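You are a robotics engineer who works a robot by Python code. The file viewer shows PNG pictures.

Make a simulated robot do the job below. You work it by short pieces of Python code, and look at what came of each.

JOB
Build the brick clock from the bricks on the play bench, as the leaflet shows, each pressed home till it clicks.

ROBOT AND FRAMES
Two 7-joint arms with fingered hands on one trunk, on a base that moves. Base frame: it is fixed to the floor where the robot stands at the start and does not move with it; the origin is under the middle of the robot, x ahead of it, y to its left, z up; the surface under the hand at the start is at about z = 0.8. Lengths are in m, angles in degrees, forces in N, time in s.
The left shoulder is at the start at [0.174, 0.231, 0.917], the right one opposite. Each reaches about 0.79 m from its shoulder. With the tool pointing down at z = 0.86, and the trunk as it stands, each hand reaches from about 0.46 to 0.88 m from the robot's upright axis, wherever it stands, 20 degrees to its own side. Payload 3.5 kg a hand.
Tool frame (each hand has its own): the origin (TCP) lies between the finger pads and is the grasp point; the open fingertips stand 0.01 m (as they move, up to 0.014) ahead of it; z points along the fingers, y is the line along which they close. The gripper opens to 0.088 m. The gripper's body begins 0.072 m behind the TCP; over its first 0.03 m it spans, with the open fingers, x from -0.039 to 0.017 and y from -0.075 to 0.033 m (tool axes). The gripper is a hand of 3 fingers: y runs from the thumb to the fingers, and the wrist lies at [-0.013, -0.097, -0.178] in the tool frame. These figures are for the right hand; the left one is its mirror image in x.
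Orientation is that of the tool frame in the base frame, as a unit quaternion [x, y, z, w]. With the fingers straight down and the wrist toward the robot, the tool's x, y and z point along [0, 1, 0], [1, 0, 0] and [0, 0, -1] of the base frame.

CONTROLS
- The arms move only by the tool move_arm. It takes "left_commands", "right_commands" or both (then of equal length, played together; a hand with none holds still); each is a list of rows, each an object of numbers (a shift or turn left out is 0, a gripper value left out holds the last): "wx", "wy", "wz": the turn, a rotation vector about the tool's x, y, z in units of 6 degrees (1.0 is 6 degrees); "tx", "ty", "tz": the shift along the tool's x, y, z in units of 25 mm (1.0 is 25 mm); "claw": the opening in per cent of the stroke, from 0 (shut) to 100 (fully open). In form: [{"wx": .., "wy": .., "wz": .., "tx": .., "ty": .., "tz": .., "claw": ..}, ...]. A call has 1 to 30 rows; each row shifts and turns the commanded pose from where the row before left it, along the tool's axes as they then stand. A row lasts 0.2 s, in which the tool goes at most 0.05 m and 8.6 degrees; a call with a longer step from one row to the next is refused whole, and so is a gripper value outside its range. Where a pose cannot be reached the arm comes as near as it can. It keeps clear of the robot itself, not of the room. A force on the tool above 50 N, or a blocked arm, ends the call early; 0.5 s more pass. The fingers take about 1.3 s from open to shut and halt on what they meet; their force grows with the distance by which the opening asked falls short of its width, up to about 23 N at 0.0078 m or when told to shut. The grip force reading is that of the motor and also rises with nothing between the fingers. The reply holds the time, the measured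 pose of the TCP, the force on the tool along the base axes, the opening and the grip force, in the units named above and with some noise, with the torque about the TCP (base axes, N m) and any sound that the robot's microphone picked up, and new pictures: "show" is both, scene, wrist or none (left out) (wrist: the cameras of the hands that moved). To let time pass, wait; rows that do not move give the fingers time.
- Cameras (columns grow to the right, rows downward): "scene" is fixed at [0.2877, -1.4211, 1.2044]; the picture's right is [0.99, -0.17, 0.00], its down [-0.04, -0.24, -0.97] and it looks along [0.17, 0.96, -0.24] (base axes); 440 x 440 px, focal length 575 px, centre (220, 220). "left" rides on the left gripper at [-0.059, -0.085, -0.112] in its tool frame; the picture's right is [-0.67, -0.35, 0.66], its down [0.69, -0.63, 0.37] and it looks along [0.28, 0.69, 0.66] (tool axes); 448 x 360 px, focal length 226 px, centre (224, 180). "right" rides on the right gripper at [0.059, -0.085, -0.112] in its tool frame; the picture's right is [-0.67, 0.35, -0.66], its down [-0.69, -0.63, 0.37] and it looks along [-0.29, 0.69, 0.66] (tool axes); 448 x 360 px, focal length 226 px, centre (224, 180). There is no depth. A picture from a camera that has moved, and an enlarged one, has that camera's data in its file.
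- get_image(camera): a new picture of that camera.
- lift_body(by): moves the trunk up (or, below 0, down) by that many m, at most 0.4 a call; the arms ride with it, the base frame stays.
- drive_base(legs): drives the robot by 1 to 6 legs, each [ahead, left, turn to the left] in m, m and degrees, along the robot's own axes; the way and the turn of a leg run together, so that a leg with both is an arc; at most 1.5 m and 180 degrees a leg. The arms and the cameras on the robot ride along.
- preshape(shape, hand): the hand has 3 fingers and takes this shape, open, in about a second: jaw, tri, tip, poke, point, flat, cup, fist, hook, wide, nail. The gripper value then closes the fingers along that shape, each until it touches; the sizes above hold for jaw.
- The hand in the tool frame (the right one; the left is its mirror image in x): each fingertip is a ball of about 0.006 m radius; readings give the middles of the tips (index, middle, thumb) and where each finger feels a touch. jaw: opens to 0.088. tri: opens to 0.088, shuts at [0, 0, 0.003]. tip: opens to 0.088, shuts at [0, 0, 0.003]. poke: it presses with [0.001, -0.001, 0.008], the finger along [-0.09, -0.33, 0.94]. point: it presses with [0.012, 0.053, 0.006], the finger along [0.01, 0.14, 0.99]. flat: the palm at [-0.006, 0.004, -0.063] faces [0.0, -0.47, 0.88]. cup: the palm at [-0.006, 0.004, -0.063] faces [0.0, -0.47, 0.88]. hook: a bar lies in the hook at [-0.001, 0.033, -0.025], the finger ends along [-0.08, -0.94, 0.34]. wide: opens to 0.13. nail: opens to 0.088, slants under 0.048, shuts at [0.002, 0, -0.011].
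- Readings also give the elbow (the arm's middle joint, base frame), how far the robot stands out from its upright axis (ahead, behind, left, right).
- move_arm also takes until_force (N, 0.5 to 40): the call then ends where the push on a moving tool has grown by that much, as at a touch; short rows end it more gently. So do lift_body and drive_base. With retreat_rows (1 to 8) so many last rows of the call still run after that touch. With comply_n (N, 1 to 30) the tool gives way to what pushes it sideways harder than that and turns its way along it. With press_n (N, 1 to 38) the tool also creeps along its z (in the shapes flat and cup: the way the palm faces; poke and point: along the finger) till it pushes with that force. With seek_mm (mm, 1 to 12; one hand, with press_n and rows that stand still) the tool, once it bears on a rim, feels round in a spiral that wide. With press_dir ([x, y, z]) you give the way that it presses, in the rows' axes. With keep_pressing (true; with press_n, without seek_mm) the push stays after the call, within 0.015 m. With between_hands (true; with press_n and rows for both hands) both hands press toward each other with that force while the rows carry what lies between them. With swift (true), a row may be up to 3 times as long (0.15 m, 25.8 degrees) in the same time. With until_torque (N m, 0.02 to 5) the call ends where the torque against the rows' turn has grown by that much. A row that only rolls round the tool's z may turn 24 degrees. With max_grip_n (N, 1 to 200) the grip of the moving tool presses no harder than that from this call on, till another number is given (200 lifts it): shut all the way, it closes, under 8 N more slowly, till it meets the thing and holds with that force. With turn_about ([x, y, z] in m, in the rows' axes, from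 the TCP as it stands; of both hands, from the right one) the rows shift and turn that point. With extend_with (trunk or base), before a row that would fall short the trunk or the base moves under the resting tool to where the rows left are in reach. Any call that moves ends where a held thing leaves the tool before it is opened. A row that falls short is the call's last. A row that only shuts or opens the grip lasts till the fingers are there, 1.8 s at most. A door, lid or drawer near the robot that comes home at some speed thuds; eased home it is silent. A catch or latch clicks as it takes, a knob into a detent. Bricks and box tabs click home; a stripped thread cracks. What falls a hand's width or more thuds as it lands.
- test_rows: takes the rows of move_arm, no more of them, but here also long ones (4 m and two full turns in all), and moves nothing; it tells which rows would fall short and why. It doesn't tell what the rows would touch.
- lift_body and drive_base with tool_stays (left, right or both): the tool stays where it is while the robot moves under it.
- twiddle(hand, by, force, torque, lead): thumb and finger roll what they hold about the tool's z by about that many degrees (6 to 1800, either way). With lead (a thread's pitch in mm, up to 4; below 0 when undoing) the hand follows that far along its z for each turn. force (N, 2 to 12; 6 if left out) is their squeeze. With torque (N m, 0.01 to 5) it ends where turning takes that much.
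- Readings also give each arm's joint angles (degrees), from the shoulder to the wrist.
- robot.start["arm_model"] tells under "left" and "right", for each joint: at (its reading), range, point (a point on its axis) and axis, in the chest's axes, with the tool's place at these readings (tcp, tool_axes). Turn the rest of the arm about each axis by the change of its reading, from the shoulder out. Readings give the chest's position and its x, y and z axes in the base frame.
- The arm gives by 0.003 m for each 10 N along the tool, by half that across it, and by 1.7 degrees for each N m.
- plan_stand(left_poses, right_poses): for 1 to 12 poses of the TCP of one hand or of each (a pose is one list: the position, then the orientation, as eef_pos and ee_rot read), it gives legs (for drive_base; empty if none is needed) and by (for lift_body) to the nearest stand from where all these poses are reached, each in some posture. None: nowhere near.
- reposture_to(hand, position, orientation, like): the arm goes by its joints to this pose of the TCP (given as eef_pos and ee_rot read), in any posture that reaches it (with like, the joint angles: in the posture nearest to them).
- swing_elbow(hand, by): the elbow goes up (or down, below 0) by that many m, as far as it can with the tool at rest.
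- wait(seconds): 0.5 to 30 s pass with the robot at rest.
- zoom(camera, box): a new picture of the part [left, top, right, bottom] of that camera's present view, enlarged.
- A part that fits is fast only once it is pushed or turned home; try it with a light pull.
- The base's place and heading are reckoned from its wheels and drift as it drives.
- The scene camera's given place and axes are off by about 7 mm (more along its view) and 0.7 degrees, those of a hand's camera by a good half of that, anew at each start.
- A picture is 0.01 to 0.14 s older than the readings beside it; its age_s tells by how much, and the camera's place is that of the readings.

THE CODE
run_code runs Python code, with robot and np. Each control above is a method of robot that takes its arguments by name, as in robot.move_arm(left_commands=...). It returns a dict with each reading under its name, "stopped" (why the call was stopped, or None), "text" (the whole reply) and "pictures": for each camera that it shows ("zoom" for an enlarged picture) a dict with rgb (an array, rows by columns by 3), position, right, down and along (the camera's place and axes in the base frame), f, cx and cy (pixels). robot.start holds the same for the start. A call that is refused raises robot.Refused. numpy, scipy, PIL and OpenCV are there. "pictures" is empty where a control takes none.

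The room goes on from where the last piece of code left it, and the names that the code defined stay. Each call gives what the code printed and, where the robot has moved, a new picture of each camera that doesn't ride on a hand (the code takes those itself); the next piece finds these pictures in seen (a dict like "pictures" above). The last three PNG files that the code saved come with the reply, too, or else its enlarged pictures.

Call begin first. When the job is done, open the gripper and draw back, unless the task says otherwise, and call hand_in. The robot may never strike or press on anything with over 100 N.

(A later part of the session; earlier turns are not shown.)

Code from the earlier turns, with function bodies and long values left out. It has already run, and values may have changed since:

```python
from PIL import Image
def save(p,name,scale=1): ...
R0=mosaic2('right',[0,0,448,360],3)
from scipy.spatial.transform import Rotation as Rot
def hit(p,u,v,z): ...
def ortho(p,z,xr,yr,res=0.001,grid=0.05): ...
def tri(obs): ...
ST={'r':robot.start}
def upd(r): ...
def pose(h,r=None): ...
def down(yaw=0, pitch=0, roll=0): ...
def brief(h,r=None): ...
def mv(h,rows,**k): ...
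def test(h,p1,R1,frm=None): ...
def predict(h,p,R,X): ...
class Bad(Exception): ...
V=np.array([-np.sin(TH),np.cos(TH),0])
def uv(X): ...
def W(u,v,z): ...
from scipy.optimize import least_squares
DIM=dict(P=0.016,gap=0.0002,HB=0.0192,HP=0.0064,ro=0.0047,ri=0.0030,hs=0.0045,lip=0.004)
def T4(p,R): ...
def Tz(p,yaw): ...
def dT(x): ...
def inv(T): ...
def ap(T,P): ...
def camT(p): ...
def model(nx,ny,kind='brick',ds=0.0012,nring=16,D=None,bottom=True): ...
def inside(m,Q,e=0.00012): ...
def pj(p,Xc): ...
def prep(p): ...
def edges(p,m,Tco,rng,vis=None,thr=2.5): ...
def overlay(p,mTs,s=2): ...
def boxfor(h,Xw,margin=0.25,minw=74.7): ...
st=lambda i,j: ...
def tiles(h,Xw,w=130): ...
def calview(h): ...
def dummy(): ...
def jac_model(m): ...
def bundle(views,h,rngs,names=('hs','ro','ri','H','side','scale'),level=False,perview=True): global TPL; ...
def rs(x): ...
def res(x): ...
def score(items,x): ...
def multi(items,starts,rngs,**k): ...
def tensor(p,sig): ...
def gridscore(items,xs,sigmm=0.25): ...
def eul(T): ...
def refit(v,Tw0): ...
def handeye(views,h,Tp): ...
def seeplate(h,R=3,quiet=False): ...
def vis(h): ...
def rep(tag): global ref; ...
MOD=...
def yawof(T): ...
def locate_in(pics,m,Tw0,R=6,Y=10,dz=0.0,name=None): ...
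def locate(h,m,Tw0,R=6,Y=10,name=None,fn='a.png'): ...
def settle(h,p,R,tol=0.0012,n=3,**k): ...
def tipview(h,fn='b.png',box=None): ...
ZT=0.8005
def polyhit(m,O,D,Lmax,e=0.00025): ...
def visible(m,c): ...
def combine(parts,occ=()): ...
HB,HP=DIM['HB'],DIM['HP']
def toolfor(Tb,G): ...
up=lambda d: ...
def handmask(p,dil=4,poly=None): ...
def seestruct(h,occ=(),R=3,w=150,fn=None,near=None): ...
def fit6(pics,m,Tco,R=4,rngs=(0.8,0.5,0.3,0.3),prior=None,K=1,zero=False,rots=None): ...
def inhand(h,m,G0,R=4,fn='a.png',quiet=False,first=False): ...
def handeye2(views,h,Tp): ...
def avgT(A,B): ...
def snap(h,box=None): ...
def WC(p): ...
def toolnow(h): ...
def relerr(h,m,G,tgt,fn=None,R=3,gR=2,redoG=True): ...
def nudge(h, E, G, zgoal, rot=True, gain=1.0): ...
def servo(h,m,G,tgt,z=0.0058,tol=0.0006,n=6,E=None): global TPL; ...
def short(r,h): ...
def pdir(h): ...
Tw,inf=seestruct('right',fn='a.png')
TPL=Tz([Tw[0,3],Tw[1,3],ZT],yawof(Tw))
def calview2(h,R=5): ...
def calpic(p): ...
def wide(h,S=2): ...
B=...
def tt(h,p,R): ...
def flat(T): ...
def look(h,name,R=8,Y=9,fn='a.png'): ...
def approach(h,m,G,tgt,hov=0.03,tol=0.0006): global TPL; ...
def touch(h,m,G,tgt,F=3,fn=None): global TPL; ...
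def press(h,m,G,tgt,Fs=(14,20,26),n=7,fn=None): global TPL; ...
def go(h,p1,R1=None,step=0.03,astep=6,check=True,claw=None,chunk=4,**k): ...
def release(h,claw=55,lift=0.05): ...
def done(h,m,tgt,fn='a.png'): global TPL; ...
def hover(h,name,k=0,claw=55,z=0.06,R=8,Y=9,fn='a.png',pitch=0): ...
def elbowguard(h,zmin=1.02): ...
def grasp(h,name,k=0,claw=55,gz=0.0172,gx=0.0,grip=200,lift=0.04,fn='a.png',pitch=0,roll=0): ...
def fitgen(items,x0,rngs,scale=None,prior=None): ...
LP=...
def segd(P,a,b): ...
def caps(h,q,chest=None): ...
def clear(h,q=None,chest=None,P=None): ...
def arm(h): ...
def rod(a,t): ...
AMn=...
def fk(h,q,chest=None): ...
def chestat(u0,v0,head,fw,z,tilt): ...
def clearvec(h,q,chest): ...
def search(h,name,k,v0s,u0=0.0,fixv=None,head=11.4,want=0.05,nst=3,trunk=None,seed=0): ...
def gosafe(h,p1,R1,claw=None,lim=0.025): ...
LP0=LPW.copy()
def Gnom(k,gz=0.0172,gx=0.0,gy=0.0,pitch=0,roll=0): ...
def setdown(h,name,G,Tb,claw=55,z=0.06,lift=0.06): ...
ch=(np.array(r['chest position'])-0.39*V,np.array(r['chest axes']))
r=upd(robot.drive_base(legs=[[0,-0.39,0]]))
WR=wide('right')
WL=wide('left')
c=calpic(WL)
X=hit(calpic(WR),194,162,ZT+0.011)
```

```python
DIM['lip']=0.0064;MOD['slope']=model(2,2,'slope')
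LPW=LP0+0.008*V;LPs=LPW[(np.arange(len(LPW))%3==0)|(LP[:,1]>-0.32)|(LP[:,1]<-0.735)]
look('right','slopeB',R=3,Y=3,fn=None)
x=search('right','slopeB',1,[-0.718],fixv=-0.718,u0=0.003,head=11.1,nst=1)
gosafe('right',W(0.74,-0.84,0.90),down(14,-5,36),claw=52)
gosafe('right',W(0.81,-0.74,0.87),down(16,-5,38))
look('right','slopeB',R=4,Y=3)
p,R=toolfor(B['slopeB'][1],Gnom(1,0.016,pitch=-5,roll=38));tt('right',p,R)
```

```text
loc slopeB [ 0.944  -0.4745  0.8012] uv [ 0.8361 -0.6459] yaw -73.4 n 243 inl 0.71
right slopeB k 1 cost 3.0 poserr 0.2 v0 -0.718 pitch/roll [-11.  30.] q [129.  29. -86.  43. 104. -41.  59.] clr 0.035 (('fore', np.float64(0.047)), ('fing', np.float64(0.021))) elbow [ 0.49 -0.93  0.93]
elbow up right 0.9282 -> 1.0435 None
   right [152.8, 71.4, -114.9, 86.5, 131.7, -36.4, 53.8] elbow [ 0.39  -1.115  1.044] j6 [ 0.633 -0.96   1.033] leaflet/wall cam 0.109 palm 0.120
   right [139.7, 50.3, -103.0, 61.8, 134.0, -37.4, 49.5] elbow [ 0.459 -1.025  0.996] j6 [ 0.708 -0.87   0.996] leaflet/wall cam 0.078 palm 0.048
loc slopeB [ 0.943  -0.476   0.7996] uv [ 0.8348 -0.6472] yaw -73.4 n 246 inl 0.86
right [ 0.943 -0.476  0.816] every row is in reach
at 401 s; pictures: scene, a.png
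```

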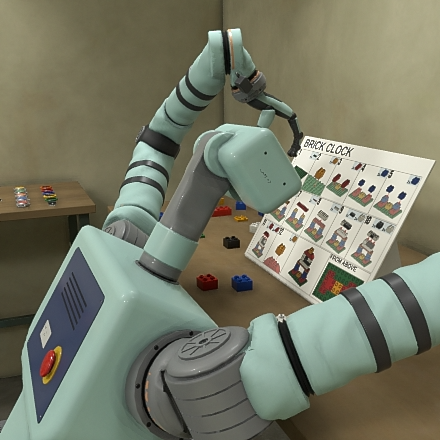

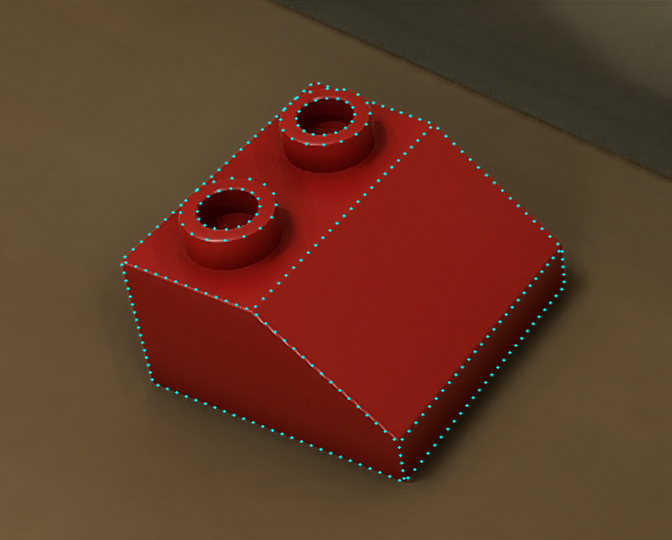

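```python
OFF=[-0.001,0]
p,R=toolfor(B['slopeB'][1],Gnom(1,0.0148,pitch=-5,roll=37));gosafe('right',p+[0,0,0.032],R,lim=0.02)
G=grasp('right','slopeB',k=1,claw=52,gz=0.0148,pitch=-5,roll=37,lift=0.04);OFF=[0,0]
```

```text
right [134.5, 27.6, -97.8, 34.0, 137.1, -44.0, 45.7] elbow [ 0.48  -0.91   0.959] j6 [ 0.735 -0.774  0.977] leaflet/wall fore 0.047 palm 0.023
loc slopeB [ 0.9429 -0.4773  0.8001] uv [ 0.8345 -0.6484] yaw -73.5 n 119 inl 0.98
loc slopeB [ 0.942  -0.4781  0.8005] uv [ 0.8335 -0.649 ] yaw -73.5 n 164 inl 0.96
right t=409.9 [ 0.9419 -0.4761  0.816 ] ypr [16.2  6.1 37.1] F [0.2, -0.2, 0.3] op 0.0237 gf 23.2 stop: None 
   right [132.1, 29.3, -98.8, 39.1, 133.6, -38.3, 46.4] elbow [ 0.487 -0.922  0.948] j6 [ 0.733 -0.776  0.944] leaflet/wall fore 0.058 palm 0.024
right t=412.4 [ 0.9425 -0.4766  0.857 ] ypr [16.5  5.8 36.8] F [0.3, -0.1, 0.2] op 0.0226 gf 22.9 stop: None 
    right_mean force: [-0.09, -0.1, 0.07] | right_ft_torque: [-0.01, 0.01, -0.01] | right_fingertips: [[0.0028, 0.0179, 0.003], [-0.0094, 0.0177, 0.0031], [-0.0021, -0.02, 0.0019]] | right_touch: [[0.0035, 0.0148, 0.0027], [-0.0108, 0.0142, 0.0023], [-0.0018, -0.0168, 0.0028]]
inhand [-12.4  -1.7   9.6] rot [-0.35  6.07  3.22] n 142 inl 1.00 score 117
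at 412 s; pictures: scene, a.png
```

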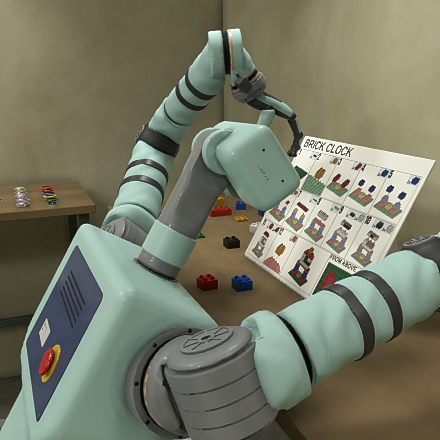

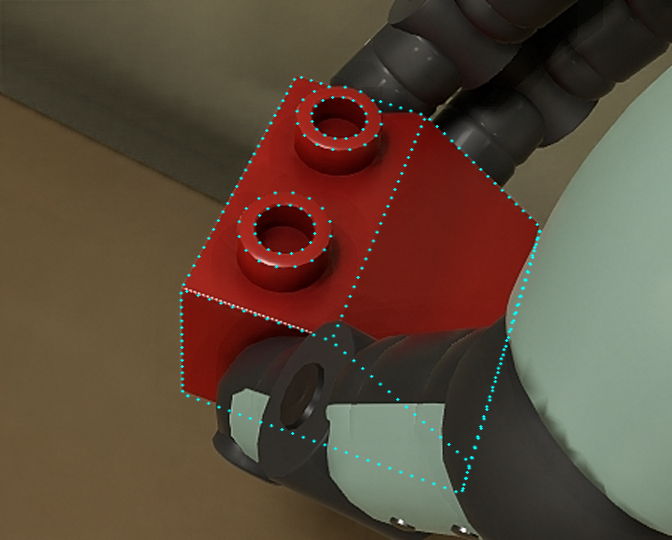

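```python
GS=G;R=pose('right')[1]
gosafe('right',W(0.81,-0.74,0.875),R);gosafe('right',W(0.73,-0.84,0.91),R);gosafe('right',W(0.56,-0.92,0.99),down(11,0,20))
r=upd(robot.lift_body(by=0.17,tool_stays='both'));print(r['stopped'],r['trunk travel left (down, up)']);arm('right');arm('left')
gosafe('right',W(0.44,-0.95,1.02),down(11,0,10))
B['whiteC'][1]=Tz(np.array([0.526,-0.612,ZT])+0.008*V,35-90)
gosafe('left',W(0.42,-0.56,1.0),down(-10),claw=55)
p,R=toolfor(B['whiteC'][1],Gnom(0));gosafe('left',p+[0,0,0.06],R)
look('left','whiteC',R=10,Y=12)
```

```text
right [136.9, 49.6, -98.6, 60.4, 131.1, -40.5, 50.1] elbow [ 0.463 -1.023  0.997] j6 [ 0.707 -0.867  1.004] leaflet/wall cam 0.072 palm 0.050
   right [144.0, 74.6, -101.6, 87.5, 128.1, -42.0, 55.0] elbow [ 0.388 -1.131  1.027] j6 [ 0.628 -0.968  1.042] leaflet/wall cam 0.117 palm 0.129
   right [154.6, 94.0, -81.0, 111.4, 133.3, -94.0, 90.8] elbow [ 0.309 -1.195  1.026] j6 [ 0.459 -0.991  1.157] leaflet/wall fing 0.173 palm 0.297
None [-0.176, 0.279]
   right [112.2, 83.9, -96.8, 114.3, 93.9, -49.8, 83.4] elbow [ 0.259 -1.188  1.203] j6 [ 0.459 -0.99   1.154] leaflet/wall fing 0.172 palm 0.297
   left [114.1, 87.6, -77.2, 127.3, 109.2, -90.9, 95.2] elbow [ 0.231 -0.242  1.218] j6 [ 0.378 -0.488  1.239] leaflet/wall fing 0.100 palm 0.377
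   right [120.7, 101.9, -93.4, 139.0, 99.8, -70.3, 92.2] elbow [ 0.172 -1.224  1.214] j6 [ 0.338 -0.994  1.196] leaflet/wall fing 0.240 palm 0.417
   left [106.2, 85.6, -74.9, 142.2, 97.7, -78.3, 89.3] elbow [ 0.245 -0.242  1.198] j6 [ 0.326 -0.516  1.179] leaflet/wall fing 0.127 palm 0.441
   left [89.0, 57.7, -78.5, 129.9, 80.3, -57.7, 49.2] elbow [ 0.348 -0.316  1.101] j6 [ 0.369 -0.601  1.057] leaflet/wall fing 0.098 wrist 0.471
loc whiteC [ 0.5189 -0.6021  0.8007] uv [ 0.3944 -0.6901] yaw -54.5 n 301 inl 0.99
at 443 s; pictures: scene, a.png
```

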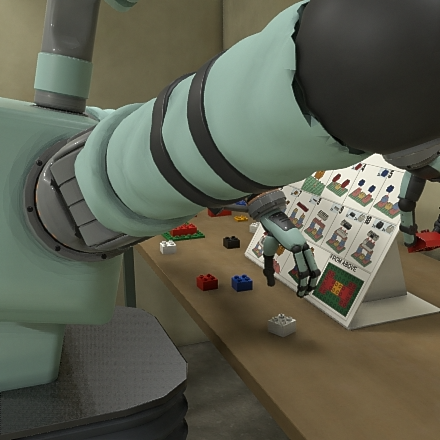

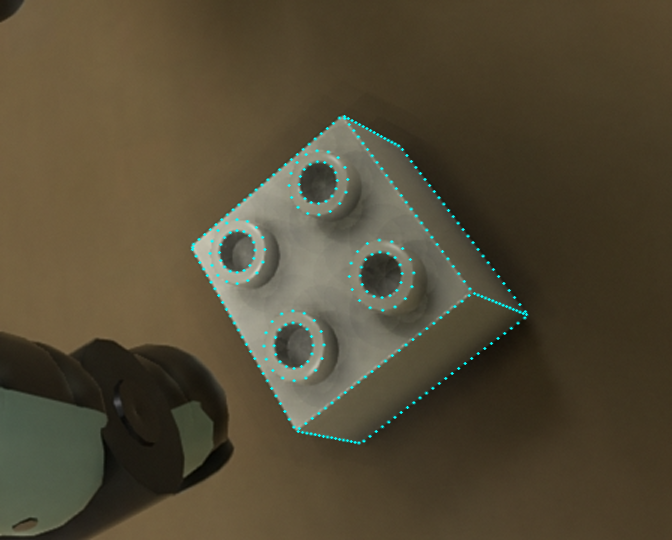

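```python
GW=grasp('left','whiteC',claw=55,lift=0.05,fn=None)
gosafe('left',W(0.43,-0.60,0.98),down(-20));gosafe('left',W(0.45,-0.52,1.02),down(11))
r=ST['r']
for dv in (0.1,0.3,0.5): ch=(np.array(r['chest position'])+dv*V,np.array(r['chest axes']));print(clear('right',chest=ch),clear('left',chest=ch))
r=upd(robot.drive_base(legs=[[-0.003,0.70,0]]));print(r['stopped'],r['robot x, y, heading'],uv([*r['robot x, y, heading'][:2],0]));arm('right');arm('left');brief('left');brief('right');dummy()
```

```text
loc whiteC [ 0.52  -0.603  0.8  ] uv [ 0.3954 -0.6912] yaw -54.5 n 288 inl 0.98
loc whiteC [ 0.5193 -0.6031  0.801 ] uv [ 0.3947 -0.6911] yaw -54.6 n 205 inl 0.97
left t=448.6 [ 0.5188 -0.604   0.8184] ypr [-54.4   0.   -0.4] F [0.2, -0.1, -0.3] op 0.022 gf 22.9 stop: None 
   left [79.6, 54.8, -80.7, 128.5, 67.1, -55.9, 50.7] elbow [ 0.344 -0.316  1.051] j6 [ 0.36  -0.597  0.997] leaflet/wall fing 0.080 palm 0.478
left t=451.6 [ 0.5187 -0.605   0.8682] ypr [-54.9   0.   -0.4] F [0.0, -0.6, -0.2] op 0.0212 gf 23.4 stop: None 
    left_mean force: [0.36, 0.18, 0.55] | left_ft_torque: [-0.02, -0.03, 0.0] | left_fingertips: [[-0.0053, 0.0167, 0.0033], [0.0098, 0.0166, 0.003], [0.0014, -0.0219, 0.0018]] | left_touch: [[-0.0048, 0.0139, 0.003], [0.0097, 0.0132, 0.0031], [0.0014, -0.0177, 0.0017]]
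inhand [ 1.  -2.5 17.4] rot [-1.05 -0.69  0.2 ] n 219 inl 0.96 score 170
   left [102.1, 77.4, -74.7, 137.5, 93.1, -73.3, 80.9] elbow [ 0.283 -0.261  1.186] j6 [ 0.349 -0.539  1.161] leaflet/wall fing 0.110 palm 0.431
   left [110.5, 86.5, -77.8, 136.8, 103.1, -91.0, 106.0] elbow [ 0.24  -0.238  1.21 ] j6 [ 0.346 -0.508  1.201] leaflet/wall fing 0.110 palm 0.410
(('fing', np.float64(0.163)), ('palm', np.float64(0.418))) (('fing', np.float64(0.11)), ('palm', np.float64(0.41)))
(('fing', np.float64(0.116)), ('palm', np.float64(0.418))) (('fing', np.float64(0.138)), ('palm', np.float64(0.41)))
(('fing', np.float64(0.117)), ('palm', np.float64(0.418))) (('fing', np.float64(0.299)), ('palm', np.float64(0.41)))
None [0.0031, -0.0396, 11.6] [-0.0045 -0.0395  0.    ]
   right [120.4, 101.7, -93.6, 139.0, 99.3, -70.0, 92.4] elbow [ 0.166 -0.544  1.218] j6 [ 0.331 -0.312  1.196] leaflet/wall fing 0.129 palm 0.424
   left [110.5, 86.4, -77.9, 136.8, 103.1, -91.0, 106.0] elbow [0.231 0.439 1.212] j6 [0.338 0.174 1.2  ] leaflet/wall palm 0.473 palm 0.418
left t=463.8 [0.4007 0.2424 1.0203] ypr [11.1  0.1 -0.1] F [-0.3, 0.0, 0.1] op 0.0207 gf 23.5 stop: None 
right t=463.8 [ 0.4756 -0.1807  1.0209] ypr [11.1  1.7 10. ] F [0.0, -0.5, -0.4] op 0.0216 gf 23.1 stop: None
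at 464 s; pictures: scene, a.png
```

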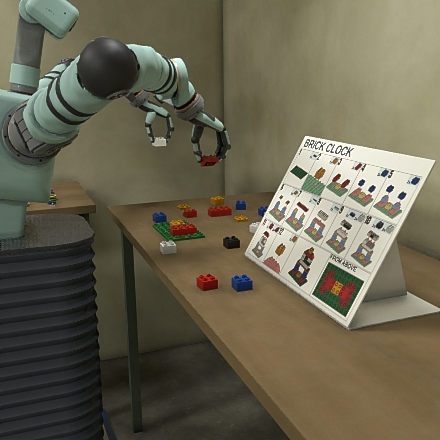

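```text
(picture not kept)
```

```python
LPW=LP0.copy()
setdown('left','whiteC',GW,Tz(W(0.385,0.20,ZT),11));look('left','whiteC',R=3,Y=3,fn=None)
GS,inf=inhand('right',MOD['slope'],GS,fn=None)
setdown('right','slopeB',GS,Tz(W(0.39,-0.33,ZT),-79));look('right','slopeB',R=3,Y=3,fn=None)
gosafe('right',W(0.41,-0.33,0.97),down(11))
gosafe('left',W(0.42,0.03,0.92),down(11));upd(robot.wait(seconds=0.5))
Tw,inf=seestruct('left',R=12,fn='a.png');print(Tw[:3,3],eul(Tw),inf['inl'],'old',TPL[:3,3],yawof(TPL))
```

```text
Traceback (most recent call last):
  File "code81", line 3, in <module>
    setdown('left','whiteC',GW,Tz(W(0.385,0.20,ZT),11));look('left','whiteC',R=3,Y=3,fn=None)
    ~~~~~~~^^^^^^^^^^^^^^^^^^^^^^^^^^^^^^^^^^^^^^^^^^^^
  File "code73", line 4, in setdown
    gosafe(h,*toolfor(up(z)@Tb,G))
    ~~~~~~^^^^^^^^^^^^^^^^^^^^^^^^
  File "code67", line 5, in gosafe
    if 'every row is in reach' not in t['text']: raise Bad('NOT REACHABLE '+t['text'])
                                                 ^^^^^^^^^^^^^^^^^^^^^^^^^^^^^^^^^^^^^
Bad: NOT REACHABLE left hand would fall short: row 3, 4 (row 3: joint 4, 6 at its end (1 is at the shoulder); short by 0.021 m and 0.0 degrees; another posture of the arm reaches the last pose; with extend_with the robot looks for a place from which the rows are in reach)
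left fingertips at the last pose, as now bent (base frame): [[0.359, 0.268, 0.875], [0.357, 0.281, 0.875], [0.321, 0.265, 0.876]]
at 464 s; pictures: scene
```

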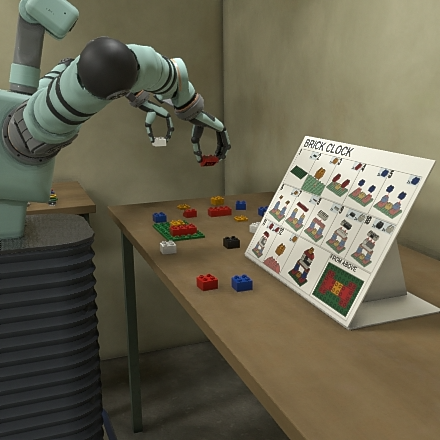

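```python
gosafe('left',W(0.43,0.18,0.96),down(-40))
setdown('left','whiteC',GW,Tz(W(0.395,0.20,ZT),-79));look('left','whiteC',R=3,Y=3,fn=None)
GS,inf=inhand('right',MOD['slope'],GS,fn=None)
setdown('right','slopeB',GS,Tz(W(0.41,-0.34,ZT),-79));look('right','slopeB',R=3,Y=3,fn=None)
gosafe('right',W(0.44,-0.33,0.97),down(11))
gosafe('left',W(0.43,0.03,0.92),down(11));upd(robot.wait(seconds=0.5))
Tw,inf=seestruct('left',R=12,fn='a.png');print(Tw[:3,3],eul(Tw),inf['inl'],'old',TPL[:3,3],yawof(TPL))
```

```text
left [89.1, 96.3, -73.1, 130.0, 113.0, -52.1, 17.0] elbow [0.184 0.473 1.177] j6 [0.376 0.263 1.139] leaflet/wall fing 0.471 palm 0.435
   left [76.8, 93.2, -75.3, 122.4, 140.1, -57.0, -46.1] elbow [0.197 0.473 1.144] j6 [0.4   0.297 1.059] leaflet/wall fing 0.486 fore 0.451
   left [72.6, 90.1, -76.5, 121.2, 134.6, -52.6, -48.8] elbow [0.204 0.475 1.125] j6 [0.4   0.294 1.023] leaflet/wall fing 0.480 fore 0.451
   left [70.7, 88.3, -77.2, 119.9, 132.3, -50.8, -49.2] elbow [0.209 0.47  1.114] j6 [0.401 0.294 1.004] leaflet/wall fing 0.479 fore 0.450
left t=478.4 [0.3486 0.2687 0.8182] ypr [-79.9  -0.6   0.2] F [0.0, -1.1, 1.3] op 0.0201 gf 23.1 stop: stopped in row 8 (left hand): the force on the tool changed by as much as was asked; the commanded pose now lies on the row's line, as far along as the tool got 
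   left [69.9, 87.7, -77.3, 119.4, 131.8, -50.3, -49.8] elbow [0.209 0.476 1.112] j6 [0.402 0.293 0.998] leaflet/wall fing 0.478 fore 0.449
left t=480.4 [0.3483 0.2682 0.8178] ypr [-79.9  -0.4   0.3] F [0.5, 0.4, 0.9] op 0.049 gf 0.1 stop: None 
left t=482.1 [0.3476 0.2675 0.878 ] ypr [-79.9  -0.2  -0.2] F [0.1, -0.3, 0.1] op 0.0489 gf 0.1 stop: None 
loc whiteC [0.3486 0.2715 0.8009] uv [0.394 0.2  ] yaw -77.5 n 321 inl 0.98
inhand [-9.8 -0.8 10.5] rot [-1.66  6.9   1.7 ] n 142 inl 0.99 score 122
   right [89.1, 113.3, -111.2, 131.2, 88.2, -2.7, 47.2] elbow [ 0.101 -0.565  1.181] j6 [ 0.305 -0.453  1.006] leaflet/wall fing 0.069 palm 0.447
   right [85.9, 108.6, -114.2, 128.0, 93.9, 4.4, 36.1] elbow [ 0.127 -0.566  1.169] j6 [ 0.306 -0.457  0.973] leaflet/wall fing 0.053 palm 0.447
   right [88.3, 105.1, -120.2, 127.0, 112.6, 8.8, 14.2] elbow [ 0.143 -0.566  1.164] j6 [ 0.305 -0.451  0.955] leaflet/wall fing 0.045 palm 0.448
right t=492.6 [ 0.4661 -0.2533  0.8147] ypr [ 6.7  5.3 37.3] F [-0.4, -0.2, 1.1] op 0.0216 gf 23.1 stop: stopped in row 7 (right hand): the force on the tool changed by as much as was asked; the commanded pose now lies on the row's line, as far along as the tool got 
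   right [86.6, 104.4, -119.5, 126.4, 109.6, 9.9, 16.2] elbow [ 0.145 -0.563  1.162] j6 [ 0.304 -0.452  0.949] leaflet/wall fing 0.044 palm 0.448
right t=494.8 [ 0.4667 -0.2538  0.816 ] ypr [ 6.7  5.2 37.4] F [-1.1, -0.4, 5.1] op 0.0527 gf 0.1 stop: None 
right t=498.4 [ 0.4656 -0.2521  0.8746] ypr [ 6.8  5.3 37.8] F [0.6, 0.0, -0.1] op 0.0495 gf 0.0 stop: None 
loc slopeB [ 0.4656 -0.2555  0.8008] uv [ 0.4083 -0.3397] yaw -80.0 n 57 inl 1.00
Traceback (most recent call last):
  File "code82", line 6, in <module>
    gosafe('right',W(0.44,-0.33,0.97),down(11))
    ~~~~~~^^^^^^^^^^^^^^^^^^^^^^^^^^^^^^^^^^^^^
  File "code67", line 5, in gosafe
    if 'every row is in reach' not in t['text']: raise Bad('NOT REACHABLE '+t['text'])
                                                 ^^^^^^^^^^^^^^^^^^^^^^^^^^^^^^^^^^^^^
Bad: NOT REACHABLE right hand would fall short: row 1, 2, 3, 4, 5 (row 1: joint 3, 5 at its end (1 is at the shoulder); short by 0.021 m and 8.0 degrees; another posture of the arm reaches the last pose; with extend_with the robot looks for a place from which the rows are in reach)
right fingertips at the last pose, as now bent (base frame): [[0.522, -0.229, 0.966], [0.525, -0.244, 0.967], [0.463, -0.246, 0.967]]
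at 499 s; pictures: scene, 1594_zoom.png, 1596_zoom.png, 1616_zoom.png
```

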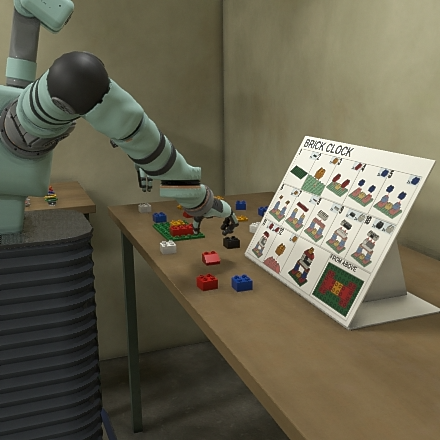

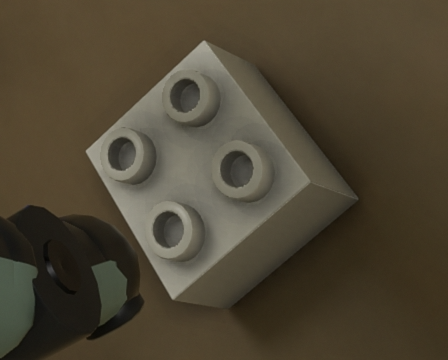

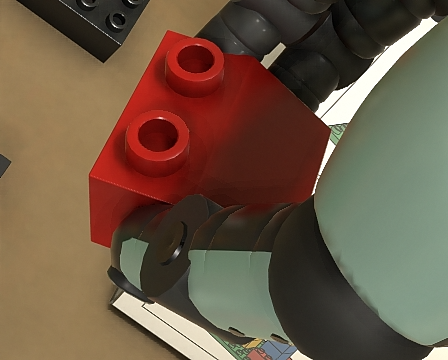

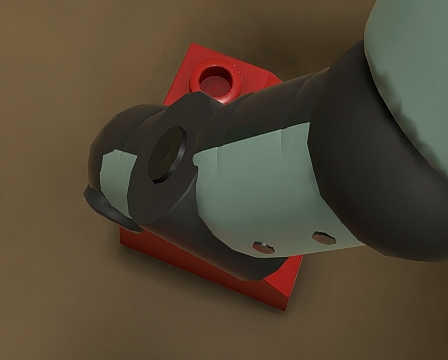

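```python
arm('right');brief('right');p,R=pose('right')
for d,o in (([0,0,0.1],None),([0,0,0.15],None),([0,0,0.1],(11,-15,30)),([0,0,0.1],(11,0,20)),([0,0,0.05],(30,0,20)),([0,0.05,0.1],(11,0,0))):
    print(d,o,end=' ');tt('right',p+d,R if o is None else down(*o))
dummy()
```

```text
right [121.3, 109.4, -148.0, 127.9, 164.9, 0.8, -32.7] elbow [ 0.116 -0.56   1.194] j6 [ 0.305 -0.452  1.008] leaflet/wall fing 0.071 palm 0.448
right t=498.9 [ 0.4672 -0.2527  0.8749] ypr [ 6.6  5.4 37.7] F [0.0, -0.2, 0.0] op 0.0495 gf 0.0 stop: None 
[0, 0, 0.1] None right [ 0.467 -0.253  0.975] right hand would fall short: row 1, 2, 3 (row 1: joint 3, 5 at its end (1 is at the shoulder); short by 0.034 m and 0.0 degrees; another posture of the arm reaches the last pose; with extend_with the robot looks for a place from which the rows are in reach)
[0, 0, 0.15] None right [ 0.467 -0.253  1.025] right hand would fall short: row 1, 2, 3, 4 (row 1: joint 3, 5 at its end (1 is at the shoulder); short by 0.038 m and 0.0 degrees; another posture of the arm reaches the last pose; with extend_with the robot looks for a place from which the rows are in reach)
[0, 0, 0.1] (11, -15, 30) right [ 0.467 -0.253  0.975] right hand would fall short: row 1, 2, 3 (row 1: joint 3, 5 at its end (1 is at the shoulder); short by 0.034 m and 5.0 degrees; another posture of the arm reaches the last pose; with extend_with the robot looks for a place from which the rows are in reach)
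[0, 0, 0.1] (11, 0, 20) right [ 0.467 -0.253  0.975] right hand would fall short: row 1, 2, 3 (row 1: joint 3, 5 at its end (1 is at the shoulder); short by 0.034 m and 6.0 degrees; another posture of the arm reaches the last pose; with extend_with the robot looks for a place from which the rows are in reach)
[0, 0, 0.05] (30, 0, 20) right [ 0.467 -0.253  0.925] right hand would fall short: row 1, 2, 3, 4 (row 1: joint 3, 5 at its end (1 is at the shoulder); short by 0.013 m and 7.0 degrees; another posture of the arm reaches the last pose; with extend_with the robot looks for a place from which the rows are in reach)
[0, 0.05, 0.1] (11, 0, 0) right [ 0.467 -0.203  0.975] right hand would fall short: row 1, 2, 3, 4, 5 (row 1: joint 3, 5 at its end (1 is at the shoulder); short by 0.023 m and 8.0 degrees; another posture of the arm reaches the last pose; with extend_with the robot looks for a place from which the rows are in reach)
at 499 s; pictures: scene, a.png
```

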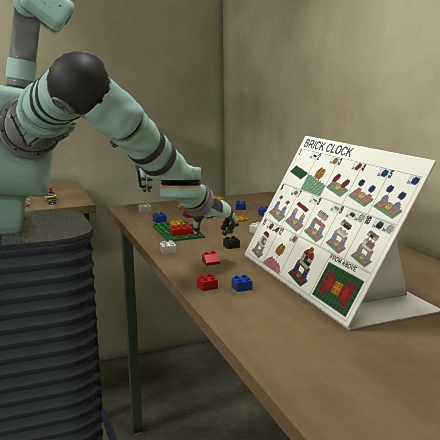

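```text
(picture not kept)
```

```python
r=upd(robot.swing_elbow(hand='right',by=-0.05));print(r['stopped']);arm('right');brief('right')
tt('right',W(0.44,-0.33,0.97),down(11));dummy()
```

```text
None
   right [121.3, 109.4, -148.0, 127.9, 164.9, 0.8, -32.7] elbow [ 0.116 -0.56   1.194] j6 [ 0.305 -0.452  1.008] leaflet/wall fing 0.071 palm 0.448
right t=499.3 [ 0.4672 -0.2527  0.8749] ypr [ 6.6  5.4 37.7] F [0.6, 0.0, 0.8] op 0.0495 gf 0.1 stop: None 
right [ 0.495 -0.24   0.97 ] right hand would fall short: row 1, 2, 3, 4, 5 (row 1: joint 3, 5 at its end (1 is at the shoulder); short by 0.021 m and 8.0 degrees; another posture of the arm reaches the last pose; with extend_with the robot looks for a place from which the rows are in reach)
at 499 s; pictures: scene, a.png
```

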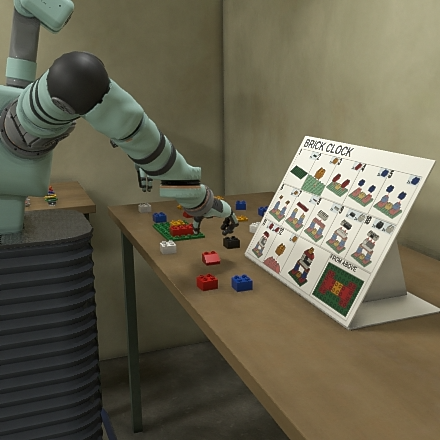

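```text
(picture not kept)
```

```python
r=upd(robot.lift_body(by=0.12));print(r['stopped'],r['trunk travel left (down, up)'],r['chest position']);arm('right');brief('right');arm('left');brief('left')
def ik(h,p,R,q0):
    rng=AMn[h]['rng'];q0=np.clip(np.array(q0,float),rng[:,0]+3,rng[:,1]-3);Rt=R.as_matrix()
    def res(q):
        tcp,Rm,pt,_=fk(h,q);return np.r_[(tcp-p)*1000,(Rt.T@Rm-np.eye(3)).ravel()*100,(q-q0)*0.01]
    so=least_squares(res,q0,bounds=(rng[:,0]+2,rng[:,1]-2));return so.x,np.linalg.norm(so.fun[:12])
def preview(h,q1):
    q0=np.array(ST['r'][h+'_joint angles'])
    for s in np.linspace(0,1,6):
        q=q0+(q1-q0)*s;print(uv(fk(h,q)[0]).round(3),clear(h,q))
pR=W(0.42,-0.33,1.05);q1,e=ik('right',pR,down(11,0,10),[95,95,-95,130,90,-60,90]);print(q1,e);preview('right',q1);dummy()
```

```text
None [-0.307, 0.148] [-0.0088, -0.0413, 1.2312]
   right [84.9, 100.4, -115.5, 121.7, 163.2, 0.1, -25.9] elbow [ 0.113 -0.56   1.309] j6 [ 0.303 -0.452  1.131] leaflet/wall fing 0.131 palm 0.449
right t=501.4 [ 0.467  -0.2539  0.9955] ypr [ 6.9  5.2 37.7] F [0.7, -0.2, 0.5] op 0.0495 gf 0.0 stop: None 
   left [49.0, 75.9, -49.9, 109.4, 133.7, -73.4, -37.0] elbow [0.176 0.467 1.202] j6 [0.402 0.295 1.177] leaflet/wall fing 0.502 fore 0.449
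left t=501.4 [0.3475 0.2683 0.9963] ypr [-80.1  -0.   -0.2] F [-0.1, -0.4, -0.6] op 0.0489 gf 0.1 stop: None 
[ 88.6089  98.31   -96.4295 130.2128  73.7417 -48.0513  83.7523] 0.004185339732985018
[ 0.406 -0.337  0.999] (('fing', np.float64(0.131)), ('palm', np.float64(0.449)))
[ 0.39  -0.303  1.017] (('fing', np.float64(0.154)), ('palm', np.float64(0.458)))
[ 0.373 -0.288  1.022] (('fing', np.float64(0.173)), ('palm', np.float64(0.468)))
[ 0.37  -0.293  1.022] (('fing', np.float64(0.175)), ('palm', np.float64(0.47)))
[ 0.386 -0.31   1.028] (('fing', np.float64(0.161)), ('palm', np.float64(0.457)))
[ 0.42 -0.33  1.05] (('fing', np.float64(0.143)), ('palm', np.float64(0.433)))
at 501 s; pictures: scene, a.png
```

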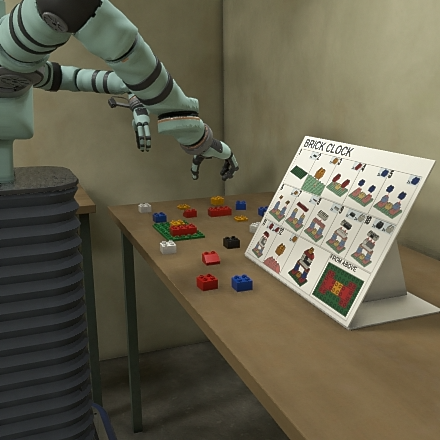

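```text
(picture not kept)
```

```python
r=upd(robot.reposture_to(hand='right',position=pR.tolist(),orientation=down(11,0,10).as_quat().tolist(),like=q1.tolist()));print(r['stopped']);arm('right');brief('right')
gosafe('right',W(0.46,-0.30,1.05),down(11));gosafe('left',W(0.46,0.15,1.0),down(-10))
r=upd(robot.lift_body(by=-0.12,tool_stays='both'));print(r['stopped'],r['trunk travel left (down, up)']);arm('right');arm('left')
gosafe('left',W(0.44,0.03,0.92),down(11));upd(robot.wait(seconds=0.5))
Tw,inf=seestruct('left',R=12,fn='a.png');print(Tw[:3,3],eul(Tw),inf['inl'],'old',TPL[:3,3],yawof(TPL))
```

```text
None
   right [87.7, 99.2, -95.3, 131.3, 73.9, -48.6, 83.8] elbow [ 0.121 -0.553  1.325] j6 [ 0.319 -0.374  1.224] leaflet/wall fing 0.148 palm 0.438
right t=504.0 [ 0.4755 -0.2432  1.0501] ypr [10.9  2.1  9.7] F [-0.2, 0.0, 0.9] op 0.05 gf 0.0 stop: None 
   right [91.3, 85.3, -94.3, 125.9, 74.7, -64.9, 93.1] elbow [ 0.189 -0.528  1.321] j6 [ 0.357 -0.315  1.228] leaflet/wall fing 0.114 palm 0.398
   left [57.0, 67.7, -57.6, 121.3, 71.9, -72.4, 70.4] elbow [0.216 0.437 1.192] j6 [0.368 0.195 1.179] leaflet/wall fing 0.449 palm 0.399
None [-0.185, 0.269]
   right [113.4, 97.7, -84.4, 131.1, 103.7, -81.7, 86.8] elbow [ 0.178 -0.543  1.226] j6 [ 0.357 -0.315  1.229] leaflet/wall fing 0.114 palm 0.398
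   left [78.0, 80.3, -49.4, 130.5, 98.1, -84.9, 76.1] elbow [0.245 0.453 1.146] j6 [0.37  0.195 1.18 ] leaflet/wall fing 0.450 palm 0.398
   left [89.7, 49.5, -73.1, 130.0, 88.4, -114.6, 136.5] elbow [0.35  0.327 1.114] j6 [0.337 0.04  1.1  ] leaflet/wall palm 0.339 palm 0.418
[0.4212 0.0148 0.8002] [10.99 -0.05 -0.25] 0.8246892413201886 old [0.4181 0.0213 0.8005] 11.745349662911746
at 523 s; pictures: scene, a.png
```

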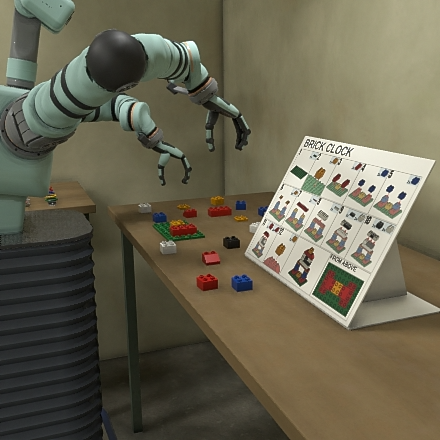

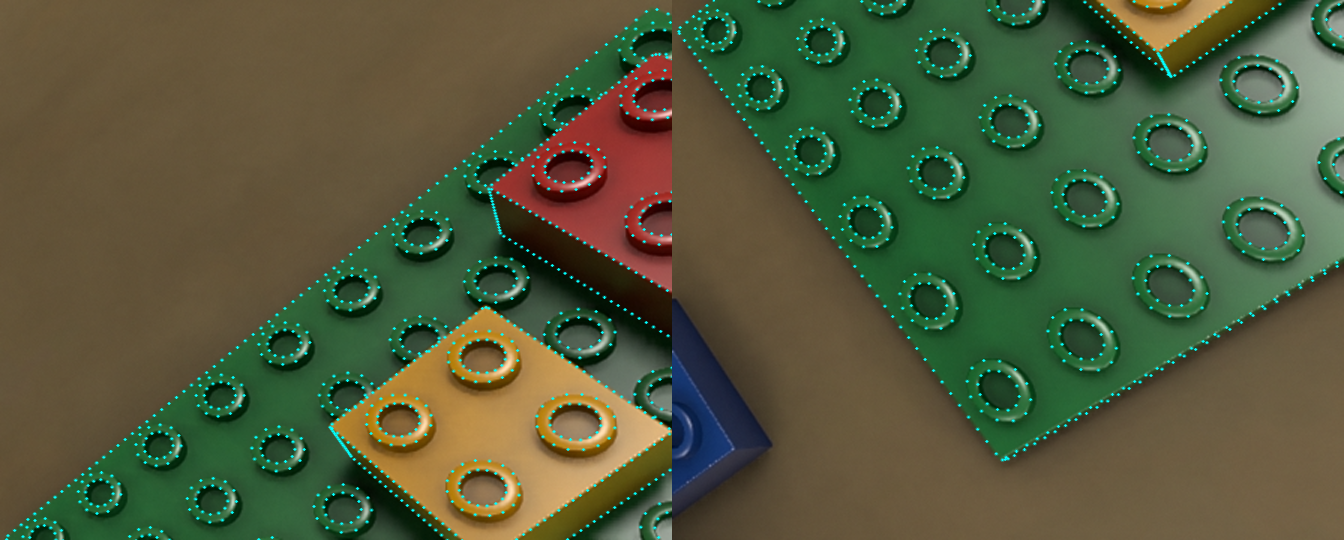

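```python
D=flat(Tw)@inv(TPL);TPL=flat(Tw)
for k in B:
    if k in('whiteC','slopeB'): continue
    T=B[k][1].copy()
    if k in('rp','whiteA','black22','black24'): T[:3,3]-=0.006*V
    B[k][1]=D@T
LPW=ap(D,LP0)
def hover(h,name,k=0,claw=55,z=0.06,R=8,Y=6,fn=None,**g):
    p,Rr=toolfor(B[name][1],Gnom(k,**g))
    go(h,p+[0,0,z],Rr,claw=claw);mv(h,[dict(claw=claw)]);arm(h);return look(h,name,R,Y,fn)
hover('left','redB',k=1,claw=88,fn='a.png');look('left','slopeA',R=8,Y=9,fn='b.png');look('left','blueB',fn=None);look('left','ypA',fn='c.png');look('left','blueC',fn=None)
```

```text
left [80.7, 47.2, -67.2, 98.9, 72.8, -90.1, 98.6] elbow [0.35  0.332 1.068] j6 [0.485 0.078 1.06 ] leaflet/wall cam 0.322 palm 0.271
loc redB [0.5618 0.1765 0.8004] uv [0.5852 0.0661] yaw -79.2 n 501 inl 0.95
loc slopeA [0.4736 0.1795 0.8001] uv [0.4992 0.0859] yaw 106.4 n 89 inl 0.82
loc blueB [0.6392 0.2408 0.801 ] uv [0.6734 0.1144] yaw -12.7 n 46 inl 0.98
loc ypA [0.6088 0.1015 0.802 ] uv [ 0.6169 -0.0166] yaw 8.4 n 270 inl 0.95
loc blueC [0.6912 0.1459 0.8013] uv [0.7063 0.0113] yaw 9.6 n 279 inl 0.80
at 529 s; pictures: scene, a.png, b.png, c.png
```

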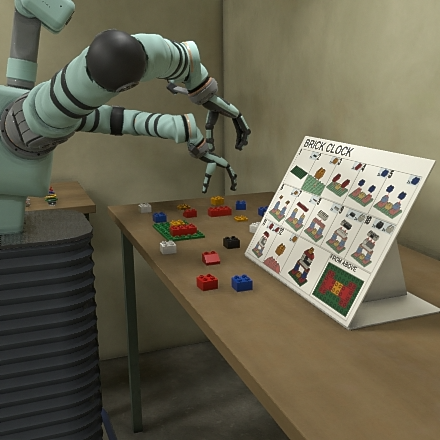

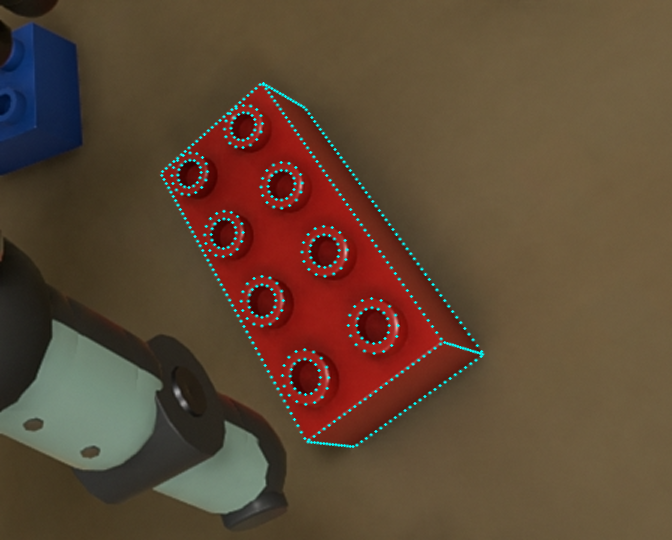

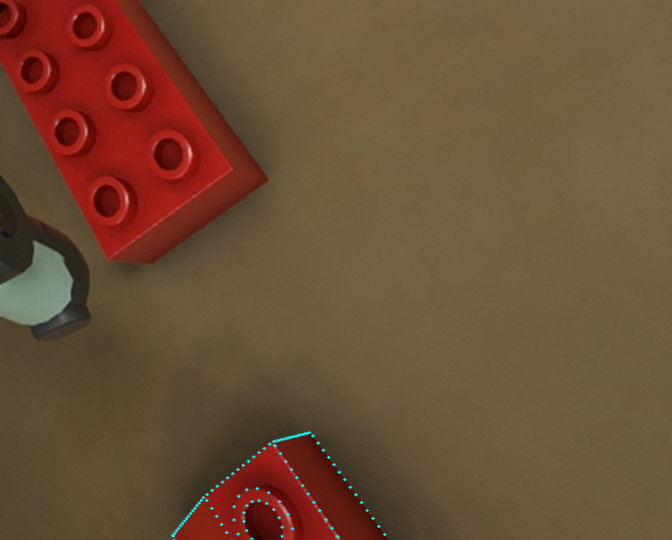

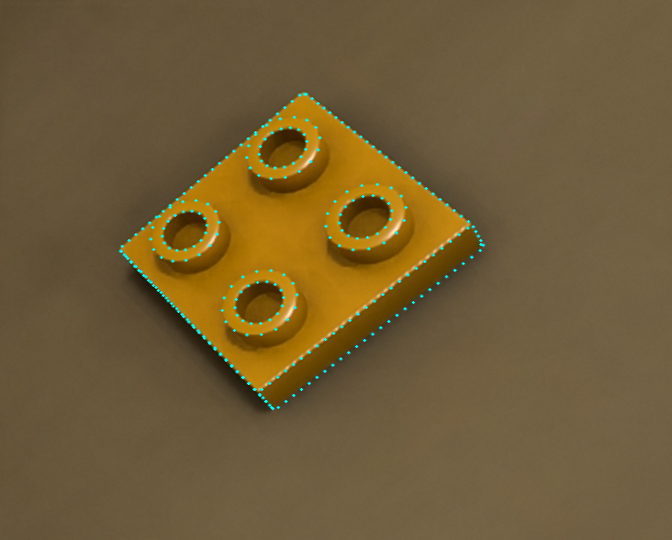

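```python
def seated(E): return np.hypot(*E[:2,3])<0.0007 and E[2,3]<0.0038 and np.degrees(Rot.from_matrix(E[:3,:3]).magnitude())<3
def place(h,m,G,tgt,Fs=(15,20,25),hov=0.03,fn=None):
    E,G=approach(h,m,G,tgt,hov=hov)
    E,G=touch(h,m,G,tgt)
    for i in range(2):
        if seated(E): break
        print('not seated, again');nudge(h,E,G,0.008);E,G=servo(h,m,G,tgt,tol=0.0005);E,G=touch(h,m,G,tgt)
    if not seated(E): raise Bad('not seated')
    arm(h)
    ok,E,G=press(h,m,G,tgt,Fs=Fs,fn=fn)
    return ok,E,G
G=grasp('left','redB',k=1,claw=88,lift=0.05,fn=None)
m=MOD['2x4'];tgt=Tz([0,0.048,HP],-90)
ok,E,G=place('left',m,G,tgt,Fs=(20,25),hov=0.035);print(ok);dummy()
```

```text
loc redB [0.5622 0.1754 0.8004] uv [0.5853 0.0649] yaw -79.1 n 457 inl 0.95
loc redB [0.5623 0.1761 0.7998] uv [0.5855 0.0656] yaw -79.1 n 290 inl 0.94
loc redB [0.5622 0.1755 0.7992] uv [0.5854 0.065 ] yaw -79.1 n 270 inl 0.91
left t=535.6 [0.5627 0.1754 0.8158] ypr [11.   0.2 -0. ] F [0.7, -0.2, 0.7] op 0.062 gf 23.4 stop: None 
   left [74.9, 43.9, -69.2, 95.2, 63.8, -84.4, 97.6] elbow [0.343 0.325 1.031] j6 [0.485 0.077 1.   ] leaflet/wall cam 0.314 palm 0.270
left t=538.4 [0.5627 0.1747 0.866 ] ypr [11.  0. -0.] F [-0.3, -0.6, 0.2] op 0.0617 gf 23.0 stop: None 
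    left_mean force: [0.03, -0.33, -0.19] | left_ft_torque: [-0.02, -0.02, 0.0] | left_fingertips: [[-0.0055, 0.0322, 0.0039], [0.0104, 0.0329, 0.0037], [-0.0025, -0.0366, 0.0032]] | left_touch: [[-0.0046, 0.0289, 0.0039], [0.0101, 0.0292, 0.0043], [-0.0007, -0.0339, 0.0036]]
inhand [-0.9 -2.2 16.4] rot [-1.23  0.63 -0.54] n 291 inl 0.93 score 208
err mm [ 0.7  0.4 37. ] ypr [-0.74  0.04 -0.85] | G [-1.1 -2.7 15.9] inl 0.93/295 | plate [0.4209 0.0144 0.8003] [10.93  0.   -0.12] inl 0.89/2278
err mm [-1.  -0.4  9.6] ypr [-0.27  0.27  0.11] | G [-1.1 -2.7 15.9] inl 0.00/0 | plate [0.4211 0.0155 0.8007] [11.09 -0.   -0.06] inl 0.94/2389
err mm [ 0.2 -0.   6. ] ypr [-0.29  0.23  0.14] | G [-1.1 -2.7 15.9] inl 0.00/0 | plate [0.4215 0.0145 0.8004] [11.08 -0.02 -0.1 ] inl 0.94/2312
left t=544.8 [0.415  0.0625 0.8274] ypr [10.2 -0.  -0.2] F [0.7, 0.2, -0.4] op 0.0604 gf 22.9 stop: stopped in row 5 (left hand): the force on the tool changed by as much as was asked; the commanded pose now lies on the row's line, as far along as the tool got 
err mm [ 0.  -0.   3.6] ypr [0.01 0.38 0.02] | G [-0.5 -2.8 15.9] inl 0.92/288 | plate [0.4204 0.0149 0.8011] [9.95 0.04 0.15] inl 0.95/2299
   left [79.7, 36.2, -79.8, 123.9, 73.7, -117.0, 141.6] elbow [0.361 0.283 1.03 ] j6 [ 0.317 -0.003  1.007] leaflet/wall palm 0.295 palm 0.438
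left t=546.4 [0.4149 0.0623 0.8204] ypr [10.2 -0.3 -0.4] F [-0.2, 0.8, 16.6] op 0.0586 gf 23.0 stop: None ['heard: click']
err mm [-0.1  0.   0.1] ypr [-0.1   0.58  0.03] | G [-0.1 -3.2 13.9] inl 0.93/271 | plate [0.4201 0.0146 0.8004] [ 9.91 -0.04 -0.12] inl 0.96/2193
True
at 546 s; pictures: scene, a.png
```

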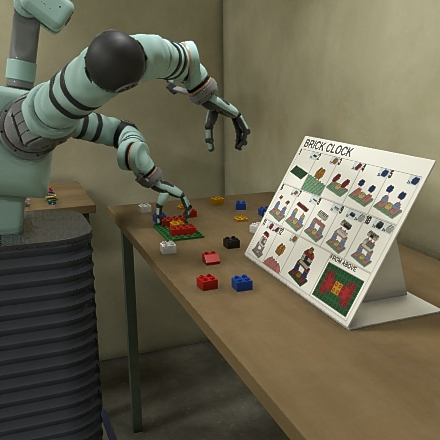

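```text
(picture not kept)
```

```python
release('left',claw=92,lift=0.06);done('left',m,tgt,fn=None)
hover('left','blueA',claw=55,R=10,Y=9,fn='a.png')
G=grasp('left','blueA',claw=55,lift=0.07,fn=None)
m=MOD['2x2'];tgt=Tz([0,0.048,HP+HB],0)
ok,E,G=place('left',m,G,tgt,Fs=(15,20));print(ok)
if ok: release('left');done('left',m,tgt,fn='b.png')
```

```text
left t=549.7 [0.4149 0.0621 0.8231] ypr [10.3  0.  -0.4] F [0.3, 0.9, 0.2] op 0.0814 gf 0.1 stop: None 
left t=551.5 [0.4148 0.0647 0.8793] ypr [10.3 -0.  -0.3] F [0.9, 0.5, 0.0] op 0.0812 gf 0.1 stop: None 
plate [0.4204 0.0148 0.8003] [ 9.89  0.03 -0.21] inl 0.84
   left [82.2, 53.5, -76.0, 139.4, 83.1, -119.5, 145.6] elbow [0.337 0.355 1.079] j6 [0.3   0.071 1.058] leaflet/wall palm 0.386 palm 0.455
loc blueA [0.3825 0.1419 0.8004] uv [0.4025 0.0663] yaw 13.6 n 310 inl 0.98
loc blueA [0.3826 0.141  0.8001] uv [0.4025 0.0654] yaw 13.5 n 286 inl 0.99
loc blueA [0.3835 0.1423 0.8008] uv [0.4036 0.0665] yaw 13.5 n 202 inl 0.98
left t=560.0 [0.3829 0.1414 0.8164] ypr [13.4 -0.2  0. ] F [0.3, 0.9, -0.2] op 0.0216 gf 22.7 stop: None 
   left [72.7, 50.9, -80.0, 135.1, 67.7, -114.4, 140.6] elbow [0.325 0.36  1.032] j6 [0.301 0.074 0.996] leaflet/wall cam 0.371 palm 0.454
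left t=562.9 [0.3816 0.1425 0.8866] ypr [13.4 -0.2  0. ] F [1.0, -0.2, -0.3] op 0.0216 gf 22.8 stop: None 
    left_mean force: [-0.25, -0.19, 0.25] | left_ft_torque: [-0.01, -0.02, 0.03] | left_fingertips: [[-0.0071, 0.0167, 0.0035], [0.0074, 0.0173, 0.003], [-0.0011, -0.0215, 0.0025]] | left_touch: [[-0.006, 0.0145, 0.0028], [0.0073, 0.0138, 0.0022], [-0.0011, -0.0175, 0.0028]]
inhand [-0.6 -1.6 15.8] rot [-1.46 -0.52 -0.81] n 221 inl 0.99 score 174
err mm [ 0.3 -1.2 31. ] ypr [0.52 0.27 0.2 ] | G [-0.9 -2.1 15.4] inl 0.99/225 | plate [0.4214 0.0154 0.8003] [ 9.83 -0.03 -0.07] inl 0.86/2916
err mm [ 0.3 -0.7  9.3] ypr [-0.02  0.03 -0.35] | G [-0.9 -2.1 15.4] inl 0.00/0 | plate [0.4208 0.0142 0.8   ] [ 9.82  0.11 -0.07] inl 0.91/3301
err mm [-0.2  0.4  5.8] ypr [-0.02  0.05 -0.35] | G [-0.9 -2.1 15.4] inl 0.00/0 | plate [0.4214 0.0149 0.8007] [ 9.82  0.01 -0.1 ] inl 0.92/3257
left t=567.8 [0.4155 0.062  0.8452] ypr [8.  0.7 0.1] F [0.8, -0.5, -0.3] op 0.0214 gf 23.0 stop: stopped in row 5 (left hand): the force on the tool changed by as much as was asked; the commanded pose now lies on the row's line, as far along as the tool got 
err mm [0.  0.6 4.1] ypr [-1.54  0.67 -0.63] | G [-0.5 -2.  15.3] inl 0.99/222 | plate [0.4208 0.0143 0.8   ] [ 9.89  0.01 -0.08] inl 0.92/3159
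not seated, again
err mm [0.  0.3 7.5] ypr [ 0.33 -0.11  0.17] | G [-0.7 -2.  15.3] inl 0.99/221 | plate [0.4204 0.0143 0.8001] [ 9.91  0.02 -0.03] inl 0.91/3297
err mm [-0.6 -0.1  5.6] ypr [ 0.31 -0.09  0.17] | G [-0.7 -2.  15.3] inl 0.00/0 | plate [0.4207 0.0154 0.8005] [ 9.92 -0.04  0.02] inl 0.89/3340
err mm [-0.1  0.4  6.1] ypr [ 0.28 -0.09  0.15] | G [-0.7 -2.  15.3] inl 0.00/0 | plate [0.4204 0.0146 0.8003] [ 9.86 -0.06  0.  ] inl 0.91/3204
left t=571.1 [0.4146 0.0617 0.8452] ypr [ 9.6 -0.1  1.1] F [-0.4, 0.8, 1.3] op 0.0214 gf 22.6 stop: stopped in row 6 (left hand): the force on the tool changed by as much as was asked; the commanded pose now lies on the row's line, as far along as the tool got 
err mm [0.2 0.1 3.1] ypr [ 0.09 -0.03 -0.16] | G [-0.7 -1.9 15.2] inl 0.98/219 | plate [0.4208 0.0142 0.8007] [10.06  0.   -0.02] inl 0.92/3096
   left [81.9, 36.2, -78.6, 124.6, 78.0, -119.6, 142.0] elbow [0.365 0.278 1.043] j6 [ 0.318 -0.007  1.024] leaflet/wall palm 0.295 palm 0.438
left t=572.8 [0.4153 0.0627 0.8403] ypr [ 9.5 -0.5  0.9] F [1.5, 1.7, 14.1] op 0.0216 gf 22.4 stop: None ['heard: click']
err mm [ 0.5  0.4 -0.5] ypr [-0.02 -0.21  0.47] | G [-0.2 -1.6 14.5] inl 0.97/207 | plate [0.4209 0.0148 0.8003] [10.08 -0.15 -0.05] inl 0.94/2959
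True
left t=576.0 [0.4142 0.0615 0.8422] ypr [ 9.5 -0.   0.9] F [0.1, 1.0, 0.4] op 0.0475 gf 0.1 stop: None 
left t=577.4 [0.4142 0.0626 0.887 ] ypr [ 9.5 -0.   0.9] F [0.0, -0.1, 0.1] op 0.0474 gf 0.1 stop: None 
plate [0.4223 0.0136 0.8002] [10.84  0.22  0.26] inl 0.50
at 578 s; pictures: scene, a.png, b.png
```

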